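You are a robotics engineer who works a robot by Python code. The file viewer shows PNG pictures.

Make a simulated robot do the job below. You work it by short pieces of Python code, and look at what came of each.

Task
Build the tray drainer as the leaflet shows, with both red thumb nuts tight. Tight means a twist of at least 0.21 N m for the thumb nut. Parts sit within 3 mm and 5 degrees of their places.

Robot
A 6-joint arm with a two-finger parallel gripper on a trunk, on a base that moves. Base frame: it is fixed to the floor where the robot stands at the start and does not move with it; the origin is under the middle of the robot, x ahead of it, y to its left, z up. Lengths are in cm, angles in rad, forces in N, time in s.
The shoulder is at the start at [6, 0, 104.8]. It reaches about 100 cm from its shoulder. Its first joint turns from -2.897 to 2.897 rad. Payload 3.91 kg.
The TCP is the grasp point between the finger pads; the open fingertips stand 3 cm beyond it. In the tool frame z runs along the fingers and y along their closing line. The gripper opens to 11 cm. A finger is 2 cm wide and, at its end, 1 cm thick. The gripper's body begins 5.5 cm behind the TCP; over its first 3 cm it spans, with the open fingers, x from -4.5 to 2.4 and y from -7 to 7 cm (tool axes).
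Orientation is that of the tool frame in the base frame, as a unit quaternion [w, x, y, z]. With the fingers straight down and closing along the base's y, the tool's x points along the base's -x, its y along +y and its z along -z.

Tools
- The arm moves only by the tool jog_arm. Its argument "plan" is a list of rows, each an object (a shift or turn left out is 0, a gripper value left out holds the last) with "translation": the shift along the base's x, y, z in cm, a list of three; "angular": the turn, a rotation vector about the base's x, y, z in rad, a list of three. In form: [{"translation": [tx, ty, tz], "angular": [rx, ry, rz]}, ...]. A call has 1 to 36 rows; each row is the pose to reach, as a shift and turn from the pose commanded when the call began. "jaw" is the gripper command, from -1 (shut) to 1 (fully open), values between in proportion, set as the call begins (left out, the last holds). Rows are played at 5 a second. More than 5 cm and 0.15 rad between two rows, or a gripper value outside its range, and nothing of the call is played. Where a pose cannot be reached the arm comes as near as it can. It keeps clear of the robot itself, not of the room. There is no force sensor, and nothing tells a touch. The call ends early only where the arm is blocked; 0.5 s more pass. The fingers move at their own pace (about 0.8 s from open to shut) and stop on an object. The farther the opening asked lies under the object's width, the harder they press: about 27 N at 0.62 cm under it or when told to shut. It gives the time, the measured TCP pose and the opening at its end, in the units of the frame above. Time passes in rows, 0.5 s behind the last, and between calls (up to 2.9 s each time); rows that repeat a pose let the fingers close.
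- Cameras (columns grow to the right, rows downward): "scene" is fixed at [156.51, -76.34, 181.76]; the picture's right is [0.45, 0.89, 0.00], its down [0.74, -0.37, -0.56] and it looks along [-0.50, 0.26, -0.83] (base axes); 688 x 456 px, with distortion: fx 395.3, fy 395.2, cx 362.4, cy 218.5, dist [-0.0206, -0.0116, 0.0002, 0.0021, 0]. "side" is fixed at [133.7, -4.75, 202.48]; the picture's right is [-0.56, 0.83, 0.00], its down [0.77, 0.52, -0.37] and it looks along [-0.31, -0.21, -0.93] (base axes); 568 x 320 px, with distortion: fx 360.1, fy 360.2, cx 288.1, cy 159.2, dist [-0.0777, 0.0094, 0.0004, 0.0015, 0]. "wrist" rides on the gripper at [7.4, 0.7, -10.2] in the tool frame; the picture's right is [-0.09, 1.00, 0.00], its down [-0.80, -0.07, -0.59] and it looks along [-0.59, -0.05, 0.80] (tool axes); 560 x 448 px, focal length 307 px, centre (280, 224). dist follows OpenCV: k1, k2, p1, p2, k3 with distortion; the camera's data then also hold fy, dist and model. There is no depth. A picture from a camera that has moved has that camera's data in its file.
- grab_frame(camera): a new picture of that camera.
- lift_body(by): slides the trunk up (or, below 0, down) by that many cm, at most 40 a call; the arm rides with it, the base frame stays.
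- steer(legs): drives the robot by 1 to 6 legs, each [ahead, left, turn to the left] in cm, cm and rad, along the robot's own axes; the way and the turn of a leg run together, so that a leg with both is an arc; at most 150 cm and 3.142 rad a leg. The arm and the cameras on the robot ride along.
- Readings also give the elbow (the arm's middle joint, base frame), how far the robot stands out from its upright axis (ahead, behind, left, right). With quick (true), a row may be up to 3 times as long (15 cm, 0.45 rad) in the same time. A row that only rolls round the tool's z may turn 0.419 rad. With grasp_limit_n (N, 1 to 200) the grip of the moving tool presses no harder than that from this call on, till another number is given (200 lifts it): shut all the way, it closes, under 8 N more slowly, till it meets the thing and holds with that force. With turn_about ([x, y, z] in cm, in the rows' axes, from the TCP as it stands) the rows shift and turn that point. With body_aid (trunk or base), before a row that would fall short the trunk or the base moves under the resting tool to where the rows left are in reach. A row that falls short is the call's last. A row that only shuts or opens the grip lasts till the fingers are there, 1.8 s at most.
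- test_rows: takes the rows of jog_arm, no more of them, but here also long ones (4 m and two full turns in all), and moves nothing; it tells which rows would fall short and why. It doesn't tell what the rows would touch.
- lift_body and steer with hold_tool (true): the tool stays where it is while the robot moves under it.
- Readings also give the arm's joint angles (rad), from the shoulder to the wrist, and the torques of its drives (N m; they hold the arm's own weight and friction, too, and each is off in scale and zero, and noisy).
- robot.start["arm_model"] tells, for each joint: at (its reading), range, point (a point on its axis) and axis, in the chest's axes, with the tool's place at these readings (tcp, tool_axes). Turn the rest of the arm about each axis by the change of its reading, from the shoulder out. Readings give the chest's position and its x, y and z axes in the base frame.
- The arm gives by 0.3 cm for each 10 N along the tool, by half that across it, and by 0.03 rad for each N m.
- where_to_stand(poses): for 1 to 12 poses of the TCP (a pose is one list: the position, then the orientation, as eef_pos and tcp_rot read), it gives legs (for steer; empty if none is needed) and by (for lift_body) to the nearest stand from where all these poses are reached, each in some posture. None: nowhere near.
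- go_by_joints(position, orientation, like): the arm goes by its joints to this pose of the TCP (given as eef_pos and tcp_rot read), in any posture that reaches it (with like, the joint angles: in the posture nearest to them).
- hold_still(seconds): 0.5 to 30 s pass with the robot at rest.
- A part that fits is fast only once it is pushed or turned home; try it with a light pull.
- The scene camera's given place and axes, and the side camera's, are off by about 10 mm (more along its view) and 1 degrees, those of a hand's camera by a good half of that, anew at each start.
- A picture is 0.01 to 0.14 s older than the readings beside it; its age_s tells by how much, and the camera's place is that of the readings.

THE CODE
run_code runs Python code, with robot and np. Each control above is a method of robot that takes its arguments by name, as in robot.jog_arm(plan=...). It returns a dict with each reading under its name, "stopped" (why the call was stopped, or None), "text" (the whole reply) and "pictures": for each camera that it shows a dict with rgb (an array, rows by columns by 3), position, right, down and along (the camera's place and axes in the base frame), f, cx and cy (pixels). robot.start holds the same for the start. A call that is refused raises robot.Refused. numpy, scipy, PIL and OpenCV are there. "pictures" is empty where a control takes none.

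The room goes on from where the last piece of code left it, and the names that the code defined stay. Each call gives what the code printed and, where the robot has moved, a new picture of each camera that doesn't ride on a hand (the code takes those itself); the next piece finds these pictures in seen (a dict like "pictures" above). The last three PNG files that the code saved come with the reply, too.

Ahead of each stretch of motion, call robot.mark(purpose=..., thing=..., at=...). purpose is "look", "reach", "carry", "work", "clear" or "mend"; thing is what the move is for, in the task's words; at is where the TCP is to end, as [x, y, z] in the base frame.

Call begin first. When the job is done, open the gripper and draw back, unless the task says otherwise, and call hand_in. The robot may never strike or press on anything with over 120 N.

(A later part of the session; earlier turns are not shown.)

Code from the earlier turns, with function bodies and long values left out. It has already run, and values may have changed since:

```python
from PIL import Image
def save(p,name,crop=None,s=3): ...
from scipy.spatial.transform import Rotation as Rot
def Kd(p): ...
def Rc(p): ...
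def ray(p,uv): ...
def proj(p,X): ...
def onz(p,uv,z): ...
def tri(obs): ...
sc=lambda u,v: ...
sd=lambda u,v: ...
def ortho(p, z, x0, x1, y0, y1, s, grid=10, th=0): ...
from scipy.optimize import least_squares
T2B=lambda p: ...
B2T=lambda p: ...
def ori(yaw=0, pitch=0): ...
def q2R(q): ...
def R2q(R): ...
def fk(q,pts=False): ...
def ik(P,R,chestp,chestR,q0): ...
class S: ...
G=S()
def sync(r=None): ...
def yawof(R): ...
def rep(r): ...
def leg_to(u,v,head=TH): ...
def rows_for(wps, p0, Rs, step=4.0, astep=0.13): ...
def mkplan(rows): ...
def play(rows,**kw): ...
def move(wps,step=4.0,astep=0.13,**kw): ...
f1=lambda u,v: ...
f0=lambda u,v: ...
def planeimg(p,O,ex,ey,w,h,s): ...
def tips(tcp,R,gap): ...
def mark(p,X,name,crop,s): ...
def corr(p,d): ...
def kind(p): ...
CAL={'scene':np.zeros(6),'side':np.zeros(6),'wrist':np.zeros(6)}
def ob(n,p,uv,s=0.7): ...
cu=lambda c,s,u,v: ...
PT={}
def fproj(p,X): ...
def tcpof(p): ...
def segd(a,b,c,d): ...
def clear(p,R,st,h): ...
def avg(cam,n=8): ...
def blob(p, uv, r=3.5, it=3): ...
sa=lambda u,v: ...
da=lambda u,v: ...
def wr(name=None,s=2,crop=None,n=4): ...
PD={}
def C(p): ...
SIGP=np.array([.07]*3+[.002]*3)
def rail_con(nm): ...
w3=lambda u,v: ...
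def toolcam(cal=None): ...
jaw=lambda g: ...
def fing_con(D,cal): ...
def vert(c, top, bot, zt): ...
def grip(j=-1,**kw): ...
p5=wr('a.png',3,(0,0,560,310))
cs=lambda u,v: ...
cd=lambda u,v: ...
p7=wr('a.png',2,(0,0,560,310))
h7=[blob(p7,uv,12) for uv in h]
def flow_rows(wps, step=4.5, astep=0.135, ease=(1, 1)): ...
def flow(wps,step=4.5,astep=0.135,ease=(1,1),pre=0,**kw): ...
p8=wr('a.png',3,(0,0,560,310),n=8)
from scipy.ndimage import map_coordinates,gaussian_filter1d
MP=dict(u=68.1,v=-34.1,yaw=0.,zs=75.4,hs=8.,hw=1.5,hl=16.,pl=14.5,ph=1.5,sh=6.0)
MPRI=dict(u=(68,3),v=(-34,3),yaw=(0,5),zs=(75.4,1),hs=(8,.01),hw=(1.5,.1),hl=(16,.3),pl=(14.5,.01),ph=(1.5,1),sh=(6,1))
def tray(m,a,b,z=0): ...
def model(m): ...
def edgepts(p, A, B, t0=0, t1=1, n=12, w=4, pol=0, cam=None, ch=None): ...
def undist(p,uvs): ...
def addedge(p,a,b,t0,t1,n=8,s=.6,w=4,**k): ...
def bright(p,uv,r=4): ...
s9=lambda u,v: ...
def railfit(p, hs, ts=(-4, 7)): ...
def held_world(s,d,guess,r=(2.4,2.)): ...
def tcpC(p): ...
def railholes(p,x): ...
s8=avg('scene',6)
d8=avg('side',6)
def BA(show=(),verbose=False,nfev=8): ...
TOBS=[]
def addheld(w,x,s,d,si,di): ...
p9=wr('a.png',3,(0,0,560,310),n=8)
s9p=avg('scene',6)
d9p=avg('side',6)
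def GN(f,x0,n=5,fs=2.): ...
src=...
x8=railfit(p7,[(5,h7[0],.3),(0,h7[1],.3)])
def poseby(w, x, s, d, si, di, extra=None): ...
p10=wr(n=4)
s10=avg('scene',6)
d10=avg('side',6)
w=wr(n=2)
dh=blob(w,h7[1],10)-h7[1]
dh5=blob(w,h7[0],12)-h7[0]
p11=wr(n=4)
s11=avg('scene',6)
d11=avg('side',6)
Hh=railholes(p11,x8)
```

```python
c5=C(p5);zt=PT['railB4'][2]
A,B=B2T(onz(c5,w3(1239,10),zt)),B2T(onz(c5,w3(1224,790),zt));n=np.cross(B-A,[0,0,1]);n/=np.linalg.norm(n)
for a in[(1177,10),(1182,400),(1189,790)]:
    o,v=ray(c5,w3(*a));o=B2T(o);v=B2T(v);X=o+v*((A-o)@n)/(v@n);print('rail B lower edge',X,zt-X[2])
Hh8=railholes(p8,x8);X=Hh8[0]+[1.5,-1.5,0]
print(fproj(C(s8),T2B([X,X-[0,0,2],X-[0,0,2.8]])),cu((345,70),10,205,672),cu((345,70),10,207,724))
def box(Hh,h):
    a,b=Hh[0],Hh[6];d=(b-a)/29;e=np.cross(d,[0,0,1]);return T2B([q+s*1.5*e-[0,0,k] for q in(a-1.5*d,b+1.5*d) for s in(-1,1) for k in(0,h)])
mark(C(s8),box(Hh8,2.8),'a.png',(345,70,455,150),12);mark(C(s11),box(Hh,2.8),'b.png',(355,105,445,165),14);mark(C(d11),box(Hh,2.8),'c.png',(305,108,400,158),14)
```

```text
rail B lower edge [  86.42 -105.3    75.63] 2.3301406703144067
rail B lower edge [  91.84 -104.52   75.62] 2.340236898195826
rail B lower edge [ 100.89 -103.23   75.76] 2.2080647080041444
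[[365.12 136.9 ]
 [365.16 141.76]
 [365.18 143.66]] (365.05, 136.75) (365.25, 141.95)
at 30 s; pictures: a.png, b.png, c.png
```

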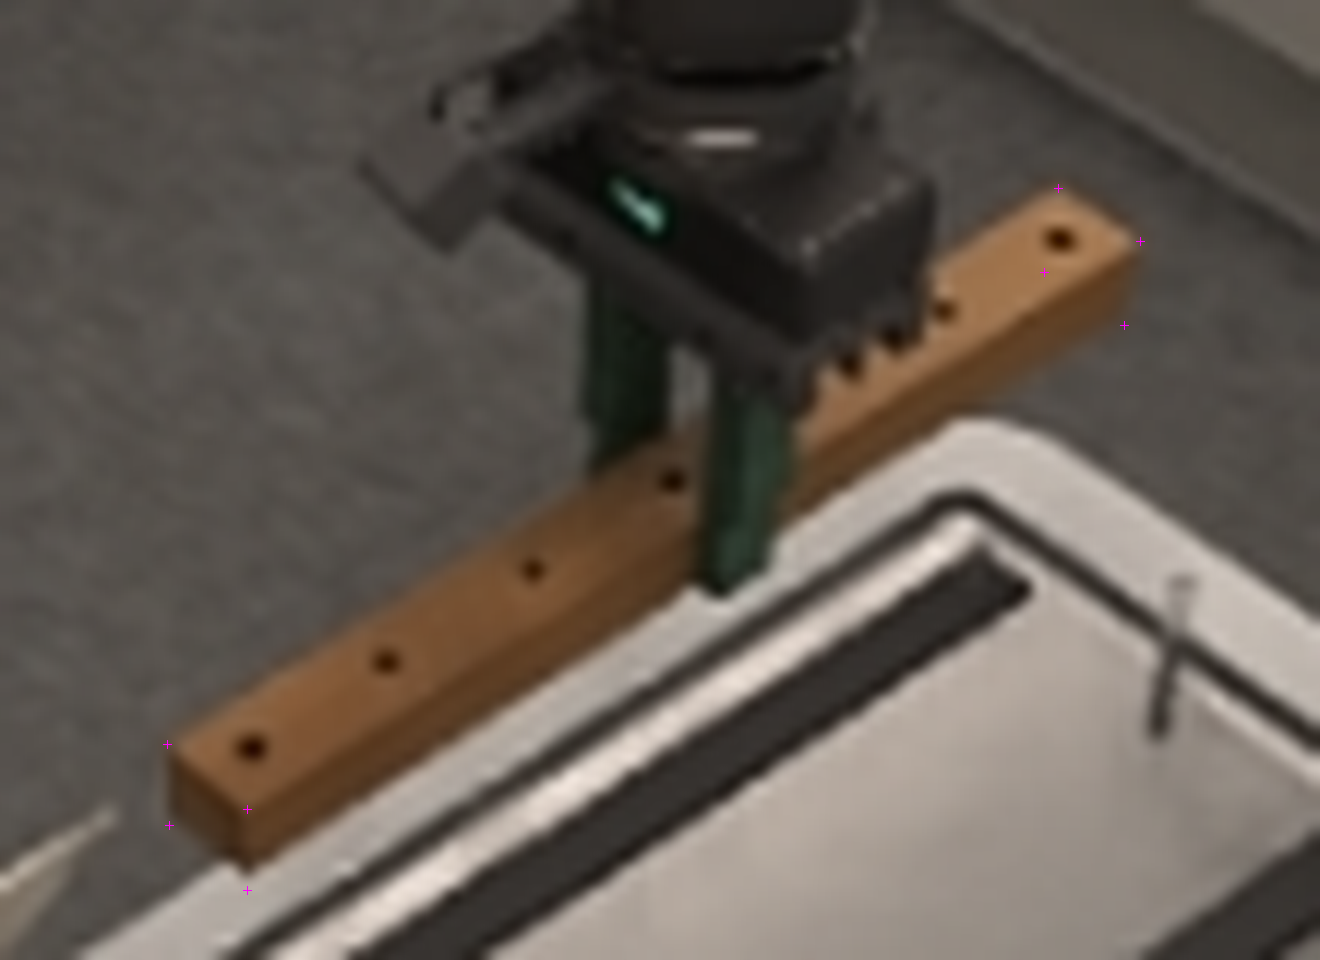

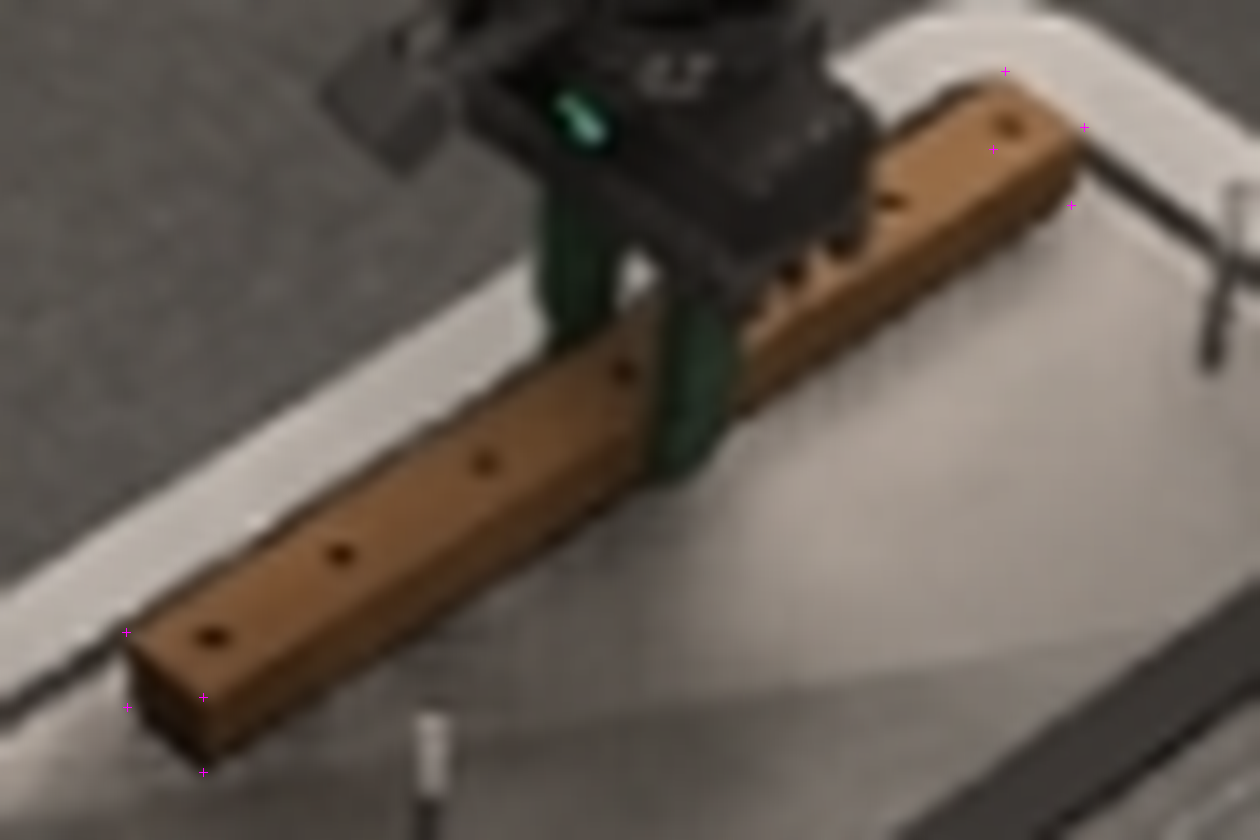

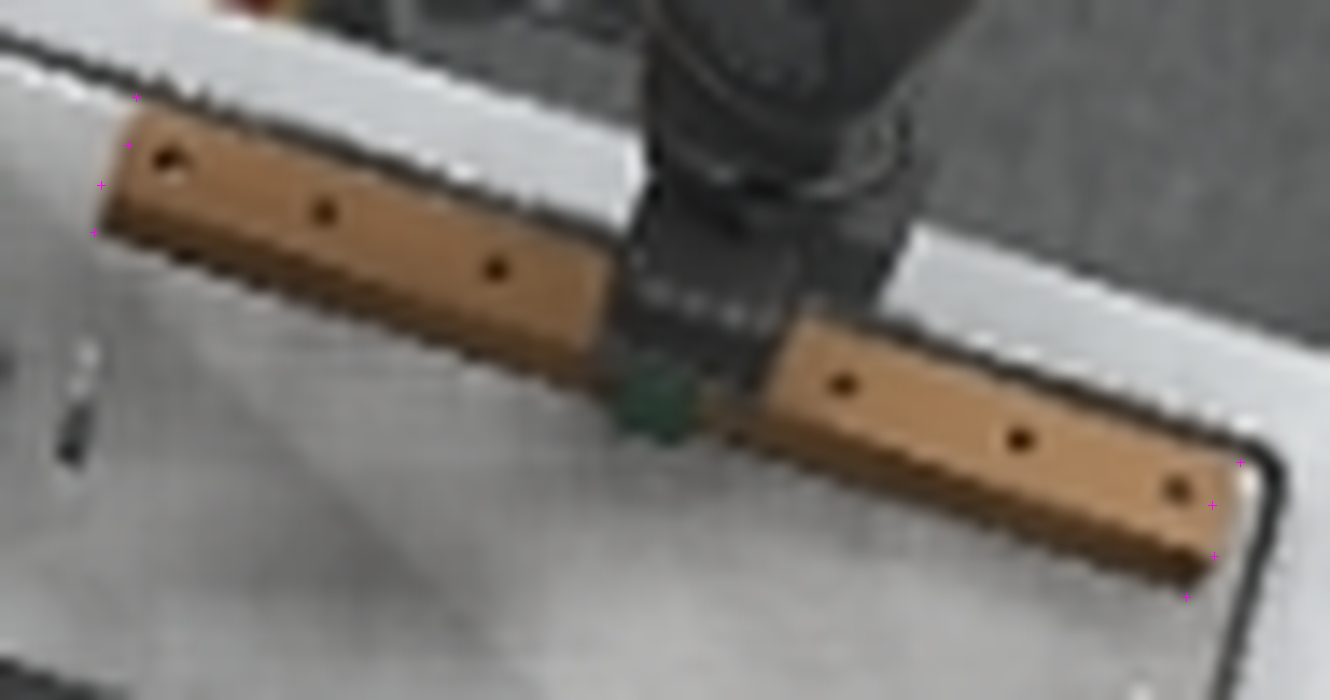

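```python
flow([(59.9,-33.93,77.9,89.45)],step=.35,ease=(0,0))
p12=wr(n=4);print(blob(p12,h7[1],10)-h7[1],blob(p12,h7[0],12)-h7[0])
s12=avg('scene',6);d12=avg('side',6)
Hh=railholes(p12,x8);print(Hh[[0,3,6]]);_=held_world(s12,d12,Hh[[1,2]])
mark(C(s12),box(Hh,2.2),'b.png',(355,105,445,165),14);mark(C(d12),box(Hh,2.2),'c.png',(305,108,400,158),14)
```

```text
t 30.3 TCP(T) [ 60.06 -33.86  79.  ] cmd [ 59.9  -33.93  77.9 ] yaw 89.5 zaxis [0.0, 0.0, -1.0] gap 2.97 stop None
   q [-1.15, 0.963, 0.0, 1.67, 0.002, 0.506, -0.407] tq [-1.12, -7.87, -0.87, -0.56, 0.56, -0.67, 0.1]
pic 13 tcp from pic [ 60.02 -33.84  79.09] yaw 89.49 [-0.0001, -0.0019, -1.0]
[-0.28  3.86] [-0.8  2.1]
[[ 59.88 -48.51  77.86]
 [ 60.04 -34.01  77.83]
 [ 60.19 -19.51  77.8 ]]
[ 59.93 -44.01  77.85] [ 59.88 -44.14  78.09] [0.03, 0.03]
[ 59.98 -39.01  77.84] [ 60.   -39.12  78.19] [0.01, 0.01]
at 30 s; pictures: scene, side, b.png, c.png
```

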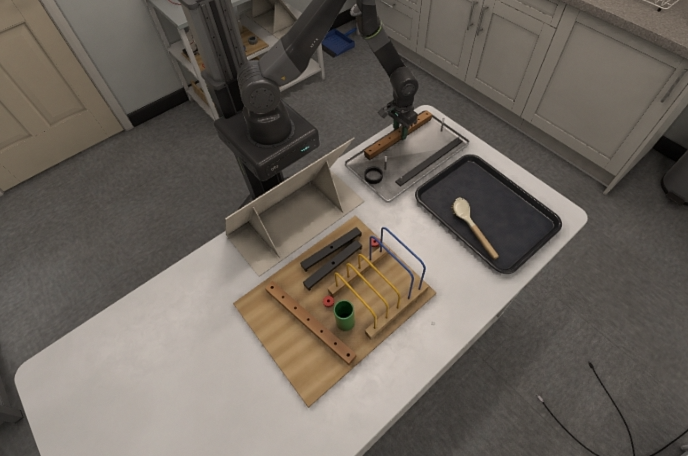

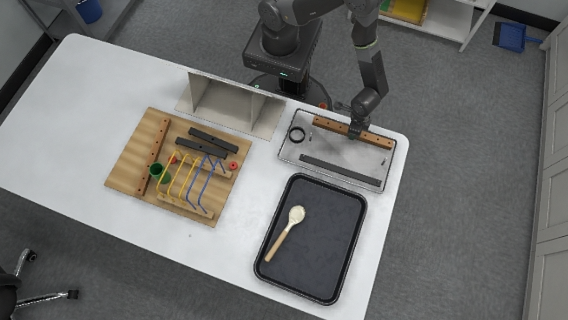

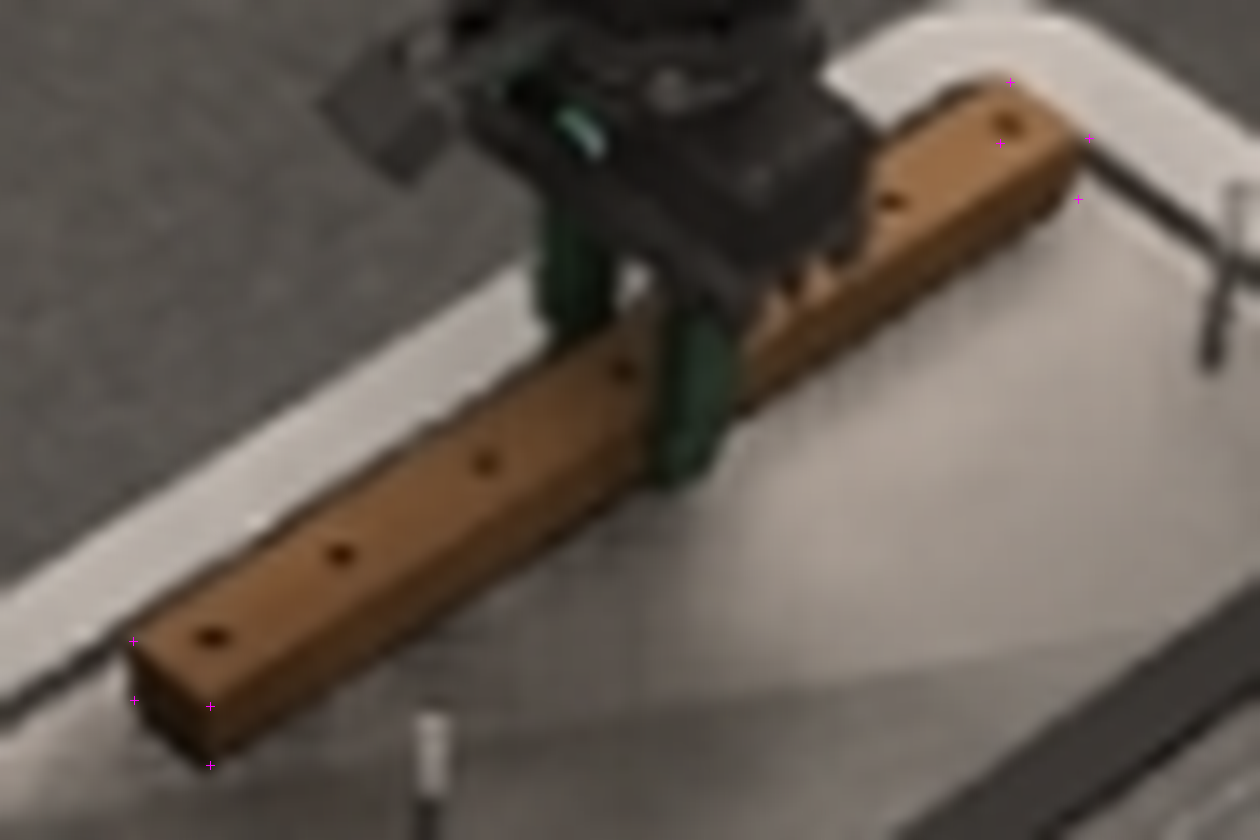

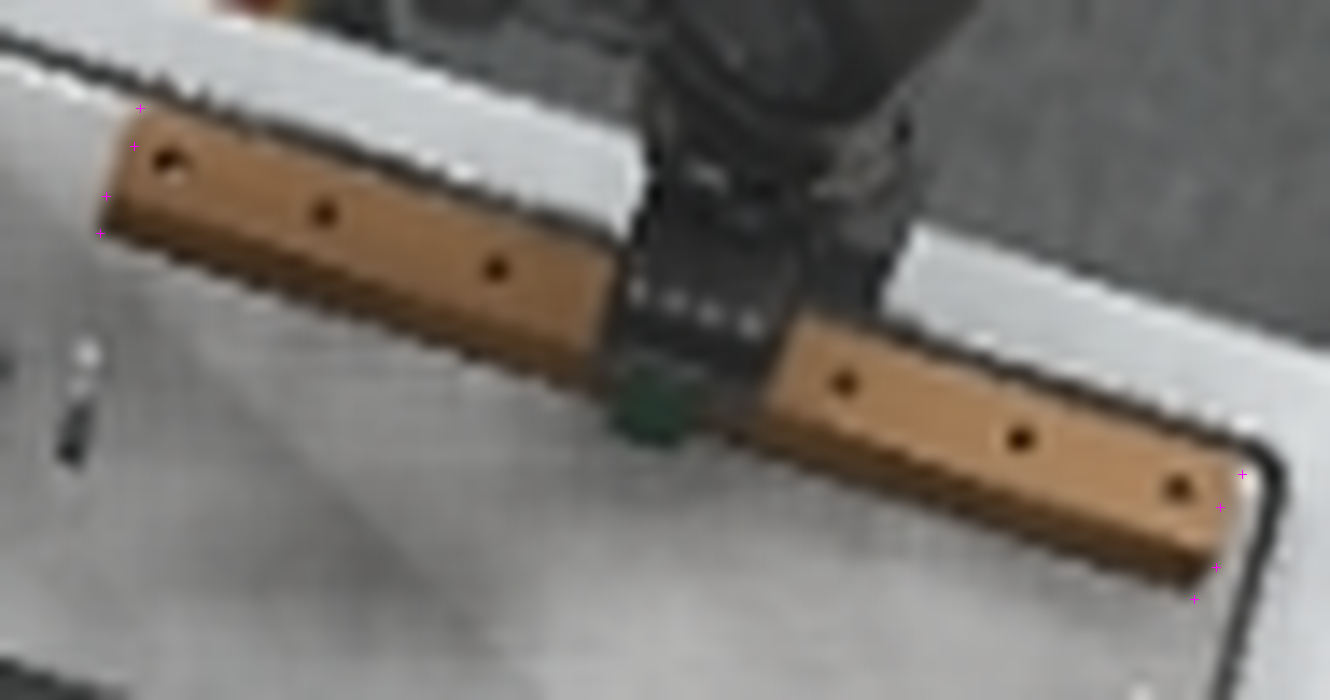

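```python
def profile(p,v,z,us):
    X=np.array([[u+(v+34.1)*.0073,v+dv,z] for u in us for dv in(-.3,0,.3)]);uv=fproj(C(p),T2B(X))
    return map_coordinates(p['rgb'].astype('f4').mean(-1),[uv[:,1],uv[:,0]],order=1).reshape(-1,3).mean(1)
import PIL.ImageDraw as ID
im=Image.new('RGB',(1300,700),'white');dr=ID.Draw(im)
us=np.arange(73,79.5,.02)
for p,v,col in((p8,-38,'black'),(p9,-38,'blue'),(p10,-31,'green'),(p12,-31,'red')):
    pr=profile(p,v,75.42,us);dr.line([((u-73)*200,690-3*g) for u,g in zip(us,pr)],fill=col,width=2);print(col,B2T(C(p)['position']))
for u in np.arange(73,79.5,.5): dr.line([((u-73)*200,0),((u-73)*200,700)],fill='gray');dr.text(((u-73)*200+2,2),'%.1f'%u,fill='black')
im.save('a.png');save(p12,'b.png',(0,0,560,310),2.5)
```

```text
black [ 67.79 -51.45 111.22]
blue [ 64.43 -49.66  99.23]
green [ 59.87 -42.4   93.34]
red [ 59.8  -42.32  90.47]
at 30 s; pictures: a.png, b.png
```

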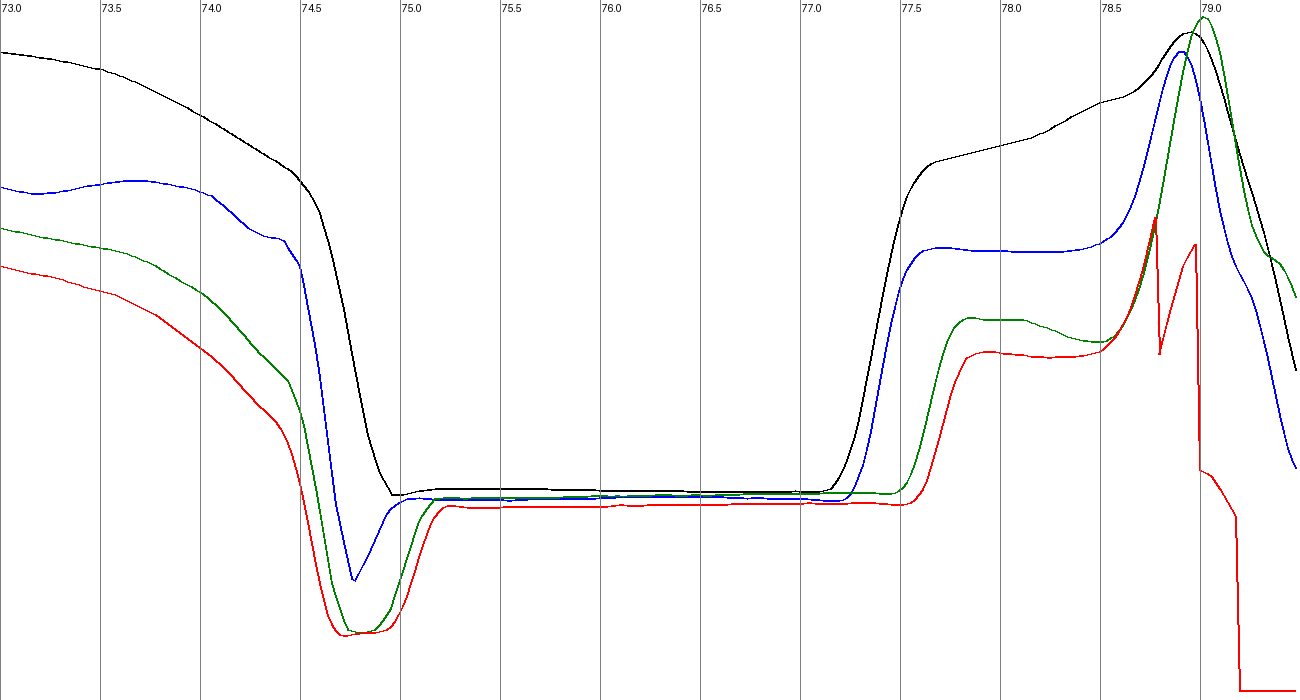

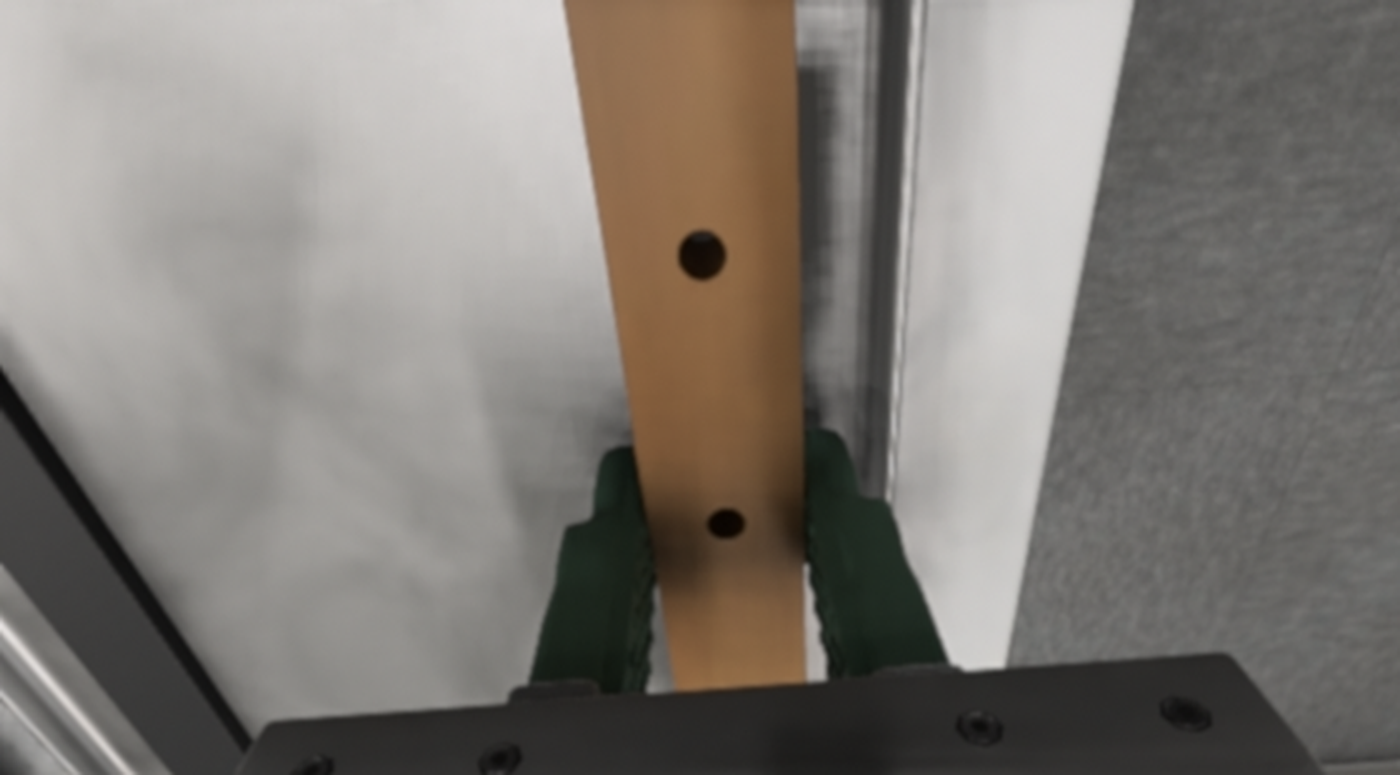

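```python
def line(a,b,n=25): return np.linspace(a,b,n)
def hoop_pts(v,top,u0=92.55,u1=108.55): return np.r_[line([u0,v,78],[u0,v,top]),line([u0,v,top],[u1,v,top]),line([u1,v,78],[u1,v,top])]
def cyl(c,r,z0,z1): return np.array([[c[0]+r*np.cos(a),c[1]+r*np.sin(a),z] for a in np.arange(0,6.28,.3) for z in np.linspace(z0,z1,8)])
OB={'leaflet':np.concatenate([line([55.5,v,75],[69.3,v,101.4],30) for v in np.linspace(-105.2,-63.1,40)]+[line([67,v,97],[73.3,v,75]) for v in(-71.5,-96.7)]),
 'cup':cyl((101.2,-94.9),2.8,76,85.5),'B1':hoop_pts(-73.6,92.5),'B2':hoop_pts(-77.85,92.5),'Y1':hoop_pts(-82.05,87.5),'Y2':hoop_pts(-86.25,87.5),'Y3':hoop_pts(-90.45,87.5),
 'studR':line([67.9,-48.6,76],[67.9,-48.6,81.4],6),'studL':line([68.1,-19.6,76],[68.1,-19.6,81.4],6),'ring':cyl((68,-54.1),3.1,75.3,77)}
def boxd(P,lo,hi):
    return np.linalg.norm(np.maximum(np.maximum(lo-P,P-hi),0),axis=1).min()
def gboxes(gap):
    h=gap/2
    return {'f1':([-1,h,-1],[1,h+1.05,3]),'f2':([-1,-h-1.05,-1],[1,-h,3]),'f1u':([-1,h,-5.5],[1,h+1.7,1]),'f2u':([-1,-h-1.7,-5.5],[1,-h,1]),'body':([-2.4,-7,-13],[2.4,7,-5.5]),'block':([-4.5,-2.2,-11],[0,2.2,-5.5]),
      'cam':([6,-2.5,-16],[11.5,2.8,-9.5]),'brk':([2,-2,-17],[8,2,-12]),'wrist':([-5,-5,-26],[5,5,-13])}
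def check(rows,gap=11,held=None,skip=(),lim=2.5):
    B=gboxes(gap)
    if held is not None: B['held']=held
    best={};pp,Rp=G.p,G.R;seq=[]
    for p,R in rows: seq+=[((pp+p)/2,R),(p,R)];pp=p
    for i,(p,R) in enumerate(seq):
        for k,P in OB.items():
            if k in skip: continue
            Q=(T2B(P)-p)@R
            for b,(lo,hi) in B.items():
                d=boxd(Q,np.array(lo),np.array(hi))
                if d<best.get((k,b),(lim,))[0]: best[(k,b)]=(round(float(d),1),i//2)
    print('rows',len(rows),'near:',best);return best
def go(wps,gap=None,held=None,skip=(),minc=.8,**kw):
    rows,_=flow_rows(wps,kw.get('step',4.5),kw.get('astep',.135),kw.get('ease',(1,1)))
    b=check(rows,gap or G.r['finger_gap'],held,skip)
    assert all(v[0]>=minc for v in b.values()),'too near'
    return flow(wps,**kw)
def release(gap,z,n=2):
    p=B2T(G.p);p[2]=z
    return play([(T2B(p),G.R)]*n,jaw=jaw(gap))
MPRI['zs']=(75.8,.3)
robot.mark(purpose='clear',thing='first rail',at=[float(x) for x in T2B((60,-34,86))])
release(4.0,79.0,1)
robot.mark(purpose='reach',thing='second rail',at=[float(x) for x in T2B((94.9,-102.55,79.6))])
go([(60,-33.95,83,89.5),(62,-35,89,88),(73,-42,97,78),(88,-62,99.5,55),(92,-88,98,24),(94.6,-101.8,91,10),(94.85,-102.55,85,8.2)])
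p13=wr('a.png',2,(0,0,560,310))
for n in('railB3','railB4','railB5'):
    uv=fproj(C(p13),T2B(PT[n]));b=blob(p13,uv,9);print(n,uv,b,B2T(onz(C(p13),b,77.95)),PT[n])
```

```text
t 31.2 TCP(T) [ 60.13 -33.85  79.07] cmd [ 59.9  -33.93  79.  ] yaw 89.5 zaxis [0.001, -0.002, -1.0] gap 3.95 stop None
   q [-1.148, 0.958, 0.0, 1.677, 0.002, 0.504, -0.407] tq [0.07, -20.9, -0.85, -2.48, -0.6, 0.12, 0.08]
rows 24 near: {}
t 37.1 TCP(T) [  94.85 -102.64   84.79] cmd [  94.85 -102.55   85.  ] yaw 8.3 zaxis [-0.002, -0.002, -1.0] gap 3.95 stop None
   q [0.372, 1.133, 0.0, 0.956, -0.003, 1.051, -0.508] tq [0.33, -27.6, -1.25, -6.66, -0.95, 0.03, 0.02]
pic 14 tcp from pic [  94.79 -102.59   84.73] yaw 8.42 [-0.0025, -0.0029, -1.0]
railB3 [281.16  78.01] [282.42  78.48] [  90.   -103.21   77.95] [  89.97 -103.28   77.97]
railB4 [287.88 162.27] [289.05 162.85] [  94.97 -102.49   77.95] [  94.93 -102.57   77.96]
railB5 [292.93 224.54] [294.04 225.01] [  99.94 -101.76   77.95] [  99.89 -101.85   77.97]
at 37 s; pictures: scene, side, a.png
```

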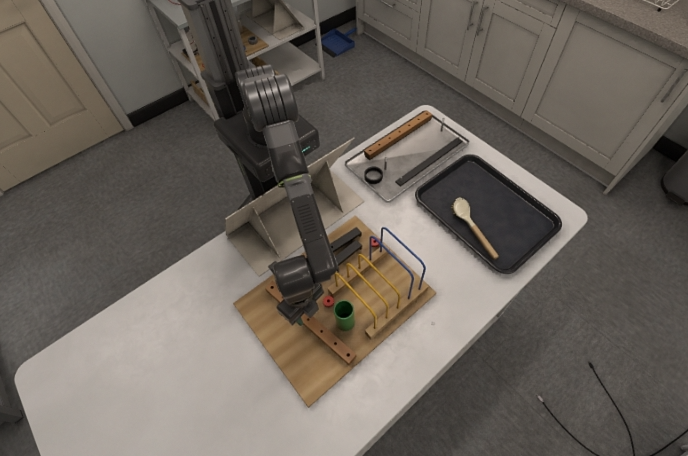

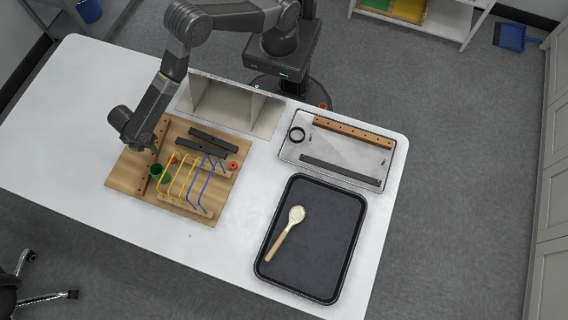

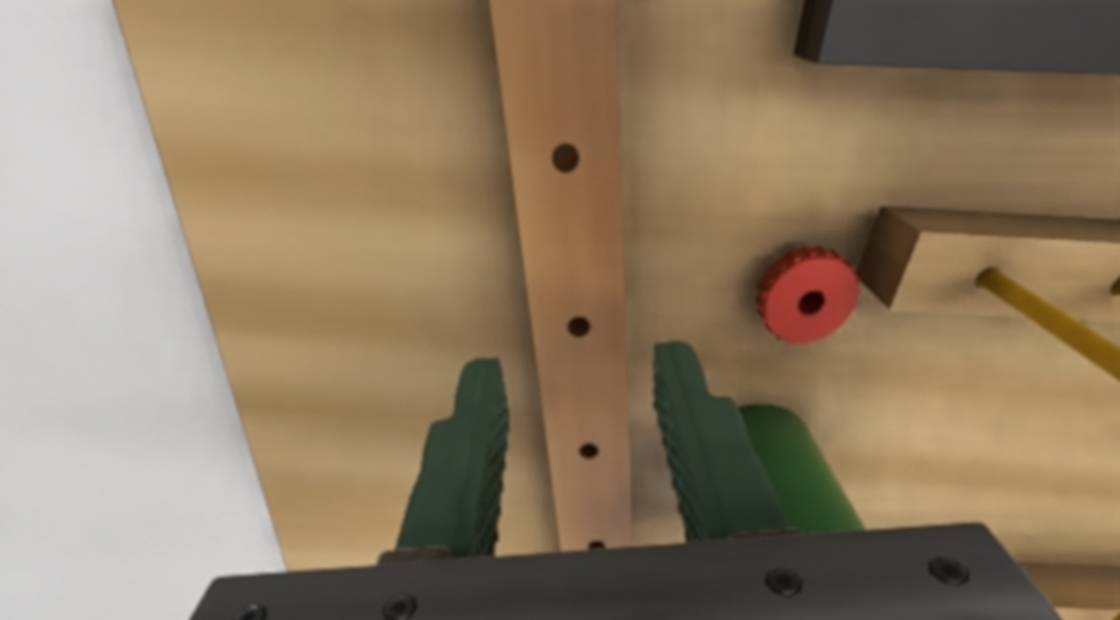

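```python
go([(94.87,-102.5,79.6,8.2)],step=2.5,jaw=jaw(4.6),gap=4.6)
grip()
p14=wr('a.png',2,(0,0,560,310))
hB=[blob(p14,h7[0],12),blob(p14,h7[1],10)];print(hB,h7)
xB=railfit(p14,[(5,hB[0],.3),(0,hB[1],.3)])
print(railholes(p14,xB)[[0,3,6]])
```

```text
rows 4 near: {('cup', 'body'): (2.1, 3), ('cup', 'block'): (2.5, 3)}
t 38.4 TCP(T) [  94.98 -102.5    79.55] cmd [  94.87 -102.5    79.6 ] yaw 8.3 zaxis [-0.004, 0.0, -1.0] gap 4.57 stop None
   q [0.37, 1.215, 0.0, 0.953, -0.003, 0.974, -0.508] tq [0.11, -28.28, -0.9, -6.32, -0.88, -0.13, 0.11]
t 39.4 TCP(T) [  95.   -102.48   79.55] cmd [  94.87 -102.5    79.6 ] yaw 8.3 zaxis [-0.0, -0.002, -1.0] gap 2.98 stop None
   q [0.37, 1.215, 0.0, 0.955, -0.005, 0.97, -0.504] tq [0.69, -27.93, -1.12, -6.33, -0.79, -0.02, 0.04]
pic 15 tcp from pic [  94.78 -102.48   79.52] yaw 8.14 [-0.0038, -0.0043, -1.0]
[array([281.75, 107.83]), array([290.37, 209.45])] [array([281.04,  99.62]), array([290.02, 205.33])]
rail in tool [-0.19 -0.02  1.41] yaw,pitch [ 0.11 -0.  ] hw 1.494301555953451 res 0.9477658810712978
[[  80.6  -104.5    78.17]
 [  94.96 -102.48   78.11]
 [ 109.32 -100.45   78.04]]
at 39 s; pictures: scene, side, a.png
```

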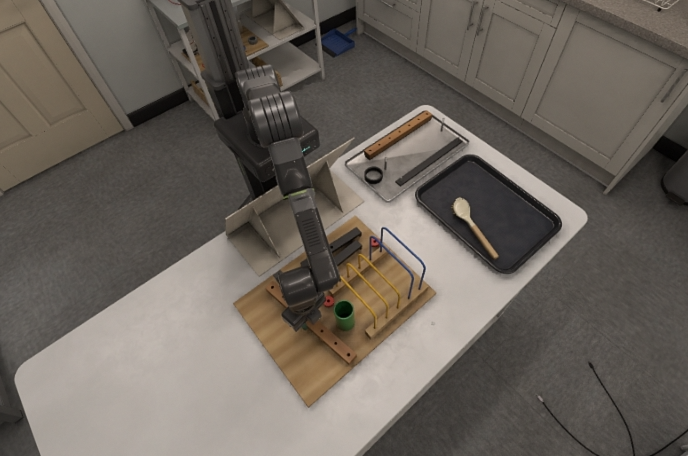

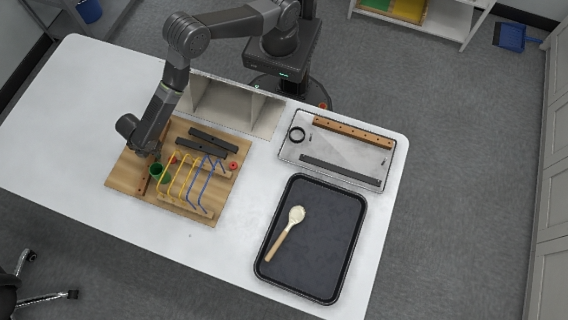

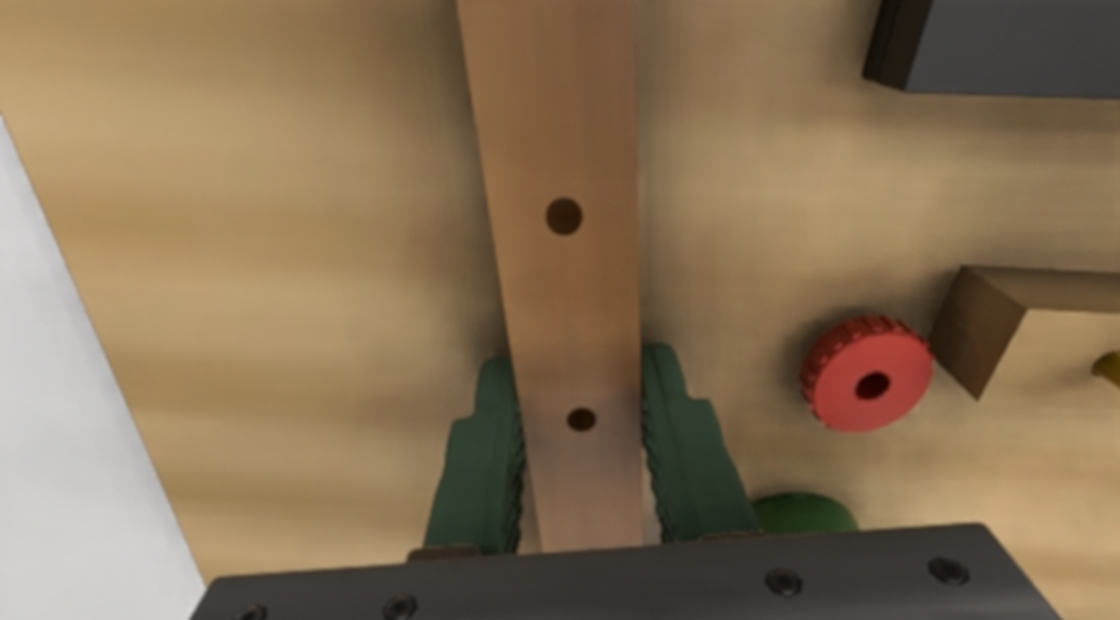

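```python
robot.mark(purpose='carry',thing='second rail',at=[float(x) for x in T2B((76,-34.3,79.5))])
RB=([-16.3,-1.5,1.3],[16.1,1.5,3.7])
go([(94.7,-102.7,87,8.2),(93.5,-98.5,98.5,18),(90,-78,100,56),(82,-52,98,86),(76.5,-36,87,89.5),(75.9,-34.38,82.4,89.45)],held=RB)
p15=wr(n=4);s15=avg('scene',6);d15=avg('side',6)
print(blob(p15,hB[1],10)-hB[1])
xB[4]=0
print(railholes(p15,xB)[[0,3,6]])
Hh=poseby(p15,xB,s15,d15,[0,1,2,6],[0,1,2,4,5,6]);print(Hh[[0,3,6]]);print(model(MP)['pinFR'],model(MP)['pinFL'])
mark(C(s15),T2B(Hh),'a.png',(355,100,475,195),10);mark(C(d15),T2B(Hh),'b.png',(280,110,405,195),10);save(p15,'c.png',(0,0,560,310),2)
```

```text
rows 23 near: {('cup', 'body'): (2.3, 0), ('cup', 'held'): (2.2, 2)}
t 45.2 TCP(T) [ 76.12 -34.28  82.35] cmd [ 75.9  -34.38  82.4 ] yaw 89.4 zaxis [0.001, -0.004, -1.0] gap 2.98 stop None
   q [-0.874, 1.004, 0.0, 1.356, -0.002, 0.78, -0.681] tq [0.39, -24.41, -1.15, -5.64, -0.87, 0.16, 0.08]
pic 16 tcp from pic [ 76.15 -34.34  82.3 ] yaw 89.52 [0.0005, -0.0041, -1.0]
[ 0.14 -0.23]
[[ 76.03 -48.66  80.95]
 [ 76.17 -34.16  80.89]
 [ 76.32 -19.66  80.83]]
res px [-0.  -0.1  0.1  0.3  0.1  0.3 -0.   0.1  0.1  0.   0.1 -0.1  0.1 -0.1  0.  -0.2  0.1  0.1 -0.1  0. ]
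[[ 75.98 -48.71  81.02]
 [ 76.13 -34.21  80.96]
 [ 76.27 -19.71  80.9 ]]
[ 75.96 -48.67  77.63] [ 76.17 -19.66  77.63]
at 45 s; pictures: scene, side, a.png, b.png, c.png
```

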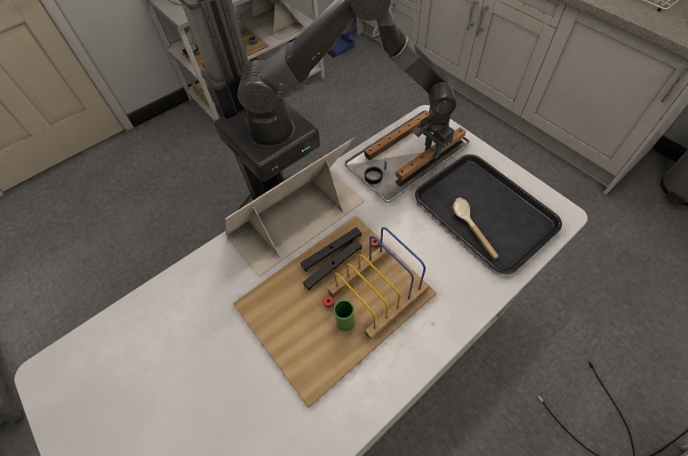

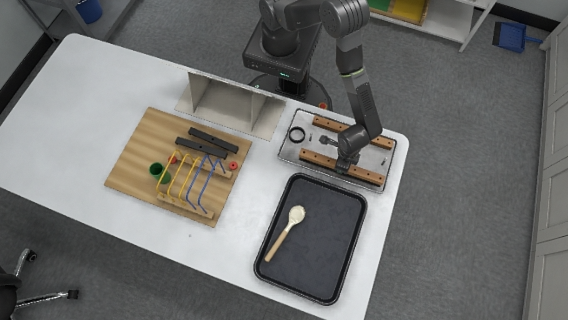

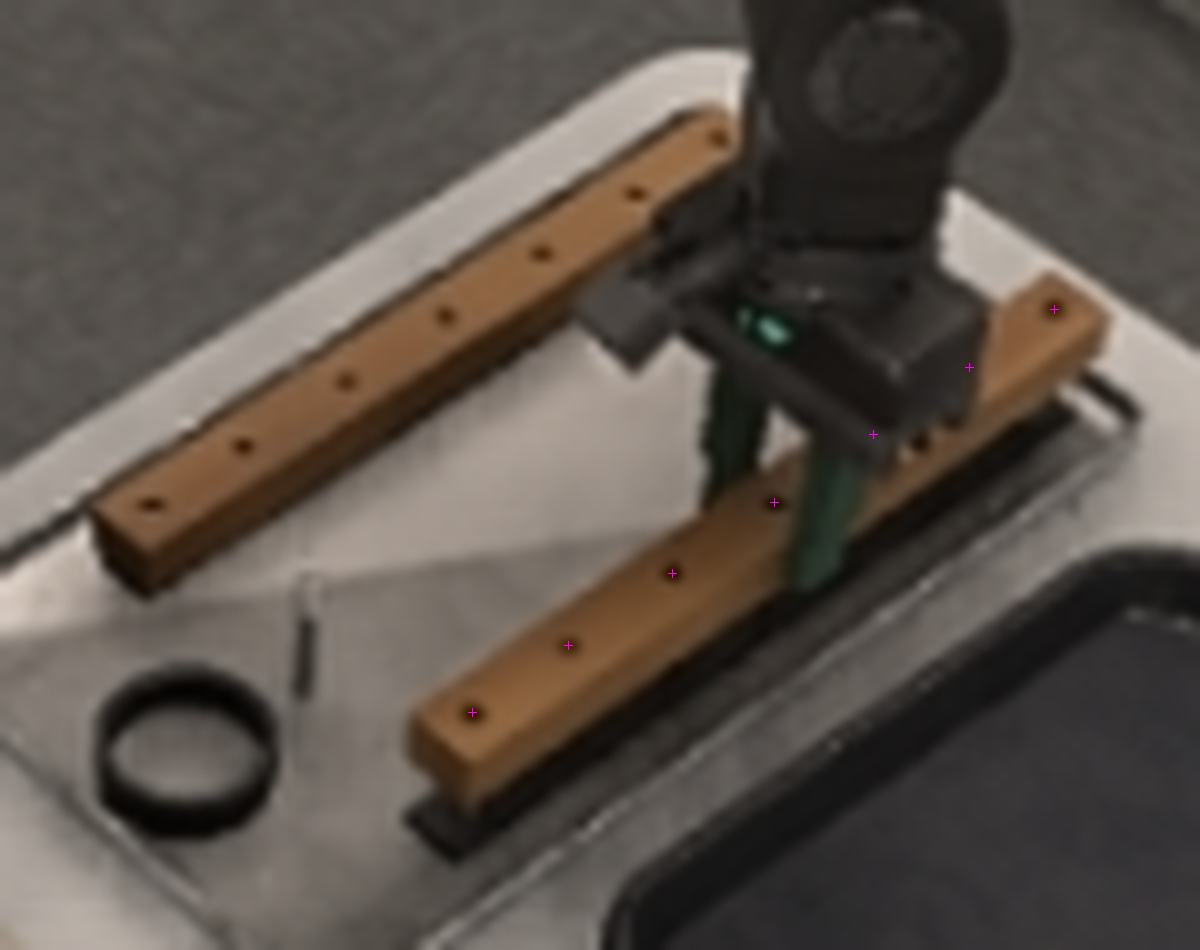

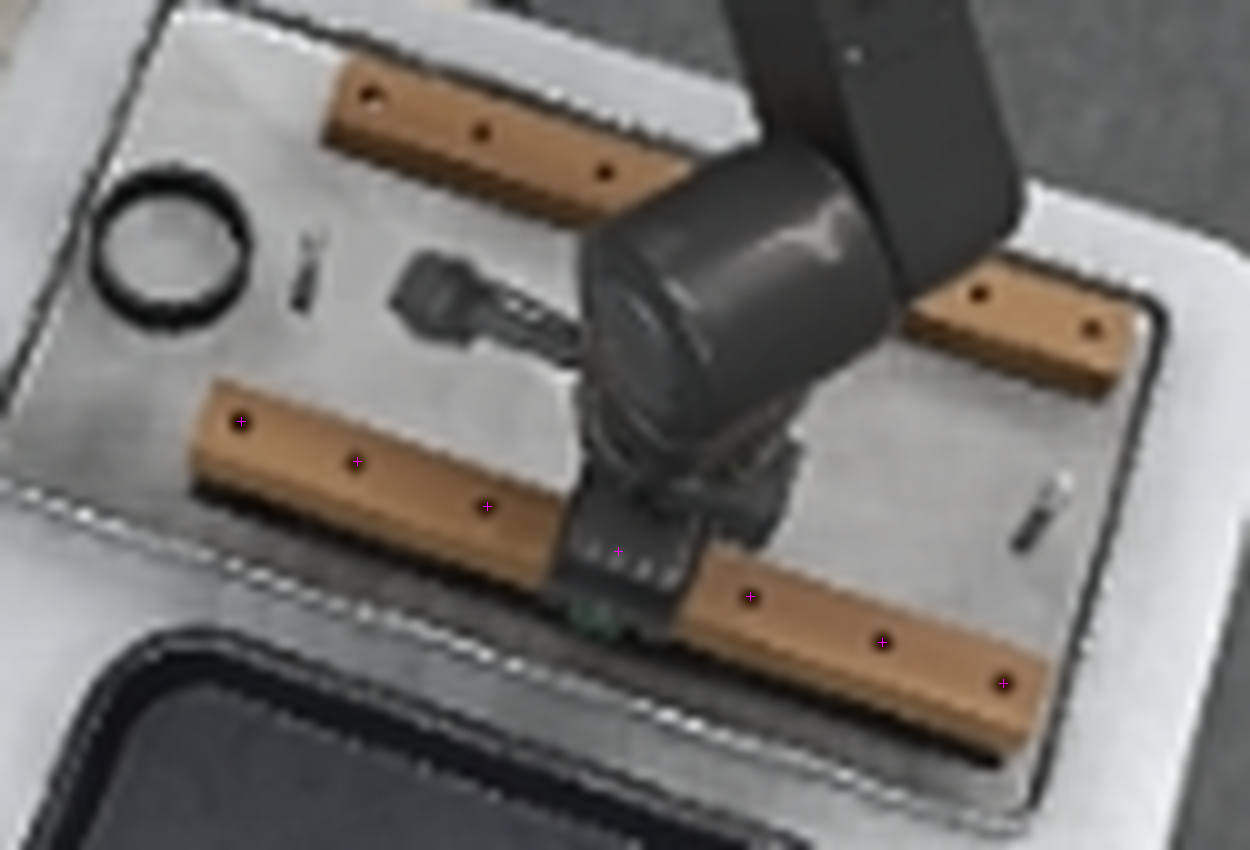

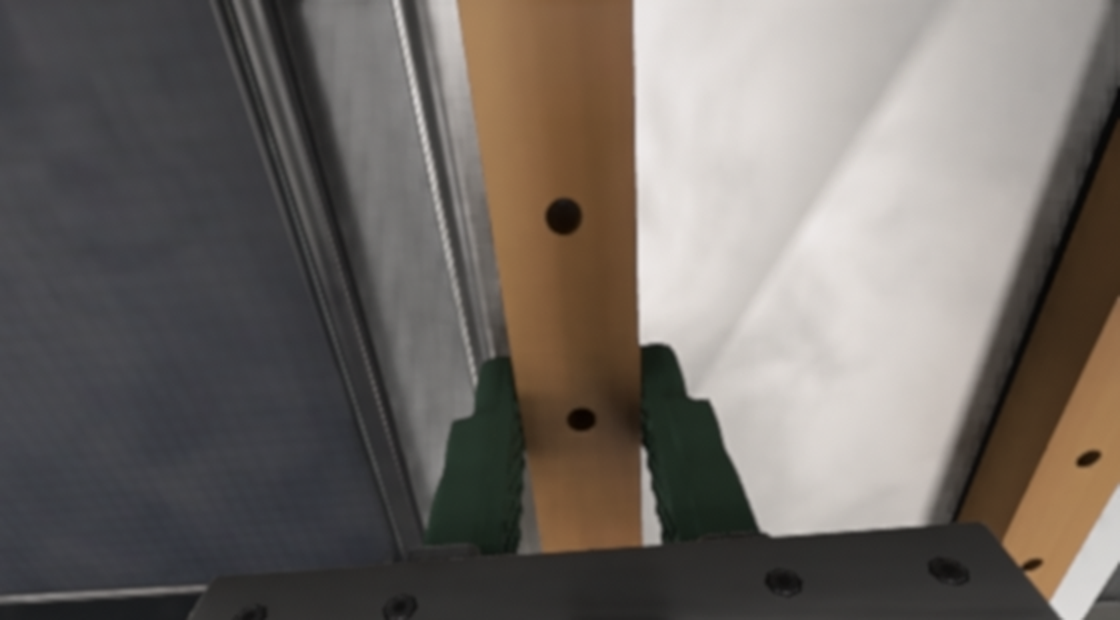

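```python
robot.mark(purpose='work',thing='second rail',at=[float(x) for x in T2B((75.85,-34.37,79.6))])
flow([(75.84,-34.37,78.9,89.5)],step=.7,ease=(0,0))
p16=wr(n=4);print(blob(p16,hB[1],10)-hB[1],blob(p16,hB[0],12)-hB[0])
s16=avg('scene',6);d16=avg('side',6)
Hh=railholes(p16,xB);print(Hh[[0,3,6]]);_=held_world(s16,d16,Hh[[1,2,6]])
mark(C(s16),T2B(Hh),'a.png',(355,100,475,195),10);save(p16,'c.png',(0,0,560,310),2)
```

```text
t 46.7 TCP(T) [ 76.1 -34.2  79.8] cmd [ 75.84 -34.37  78.9 ] yaw 89.5 zaxis [0.001, -0.004, -1.0] gap 2.98 stop None
   q [-0.876, 1.059, 0.0, 1.347, -0.002, 0.737, -0.679] tq [-0.43, -17.39, -0.93, -1.32, -0.13, -0.05, 0.03]
pic 17 tcp from pic [ 76.07 -34.4   79.5 ] yaw 89.59 [-0.0002, -0.0048, -1.0]
[ 0.13 -0.24] [-0.28 -0.21]
[[ 75.96 -48.72  78.15]
 [ 76.09 -34.22  78.08]
 [ 76.22 -19.72  78.01]]
[ 76.   -44.22  78.13] [ 75.93 -44.22  78.4 ] [0.08, 0.08]
[ 76.05 -39.22  78.1 ] [ 75.91 -39.14  78.39] [0.13, 0.13]
[ 76.22 -19.72  78.01] [ 75.96 -19.44  77.97] [0.05, 0.05]
at 47 s; pictures: scene, side, a.png, c.png
```

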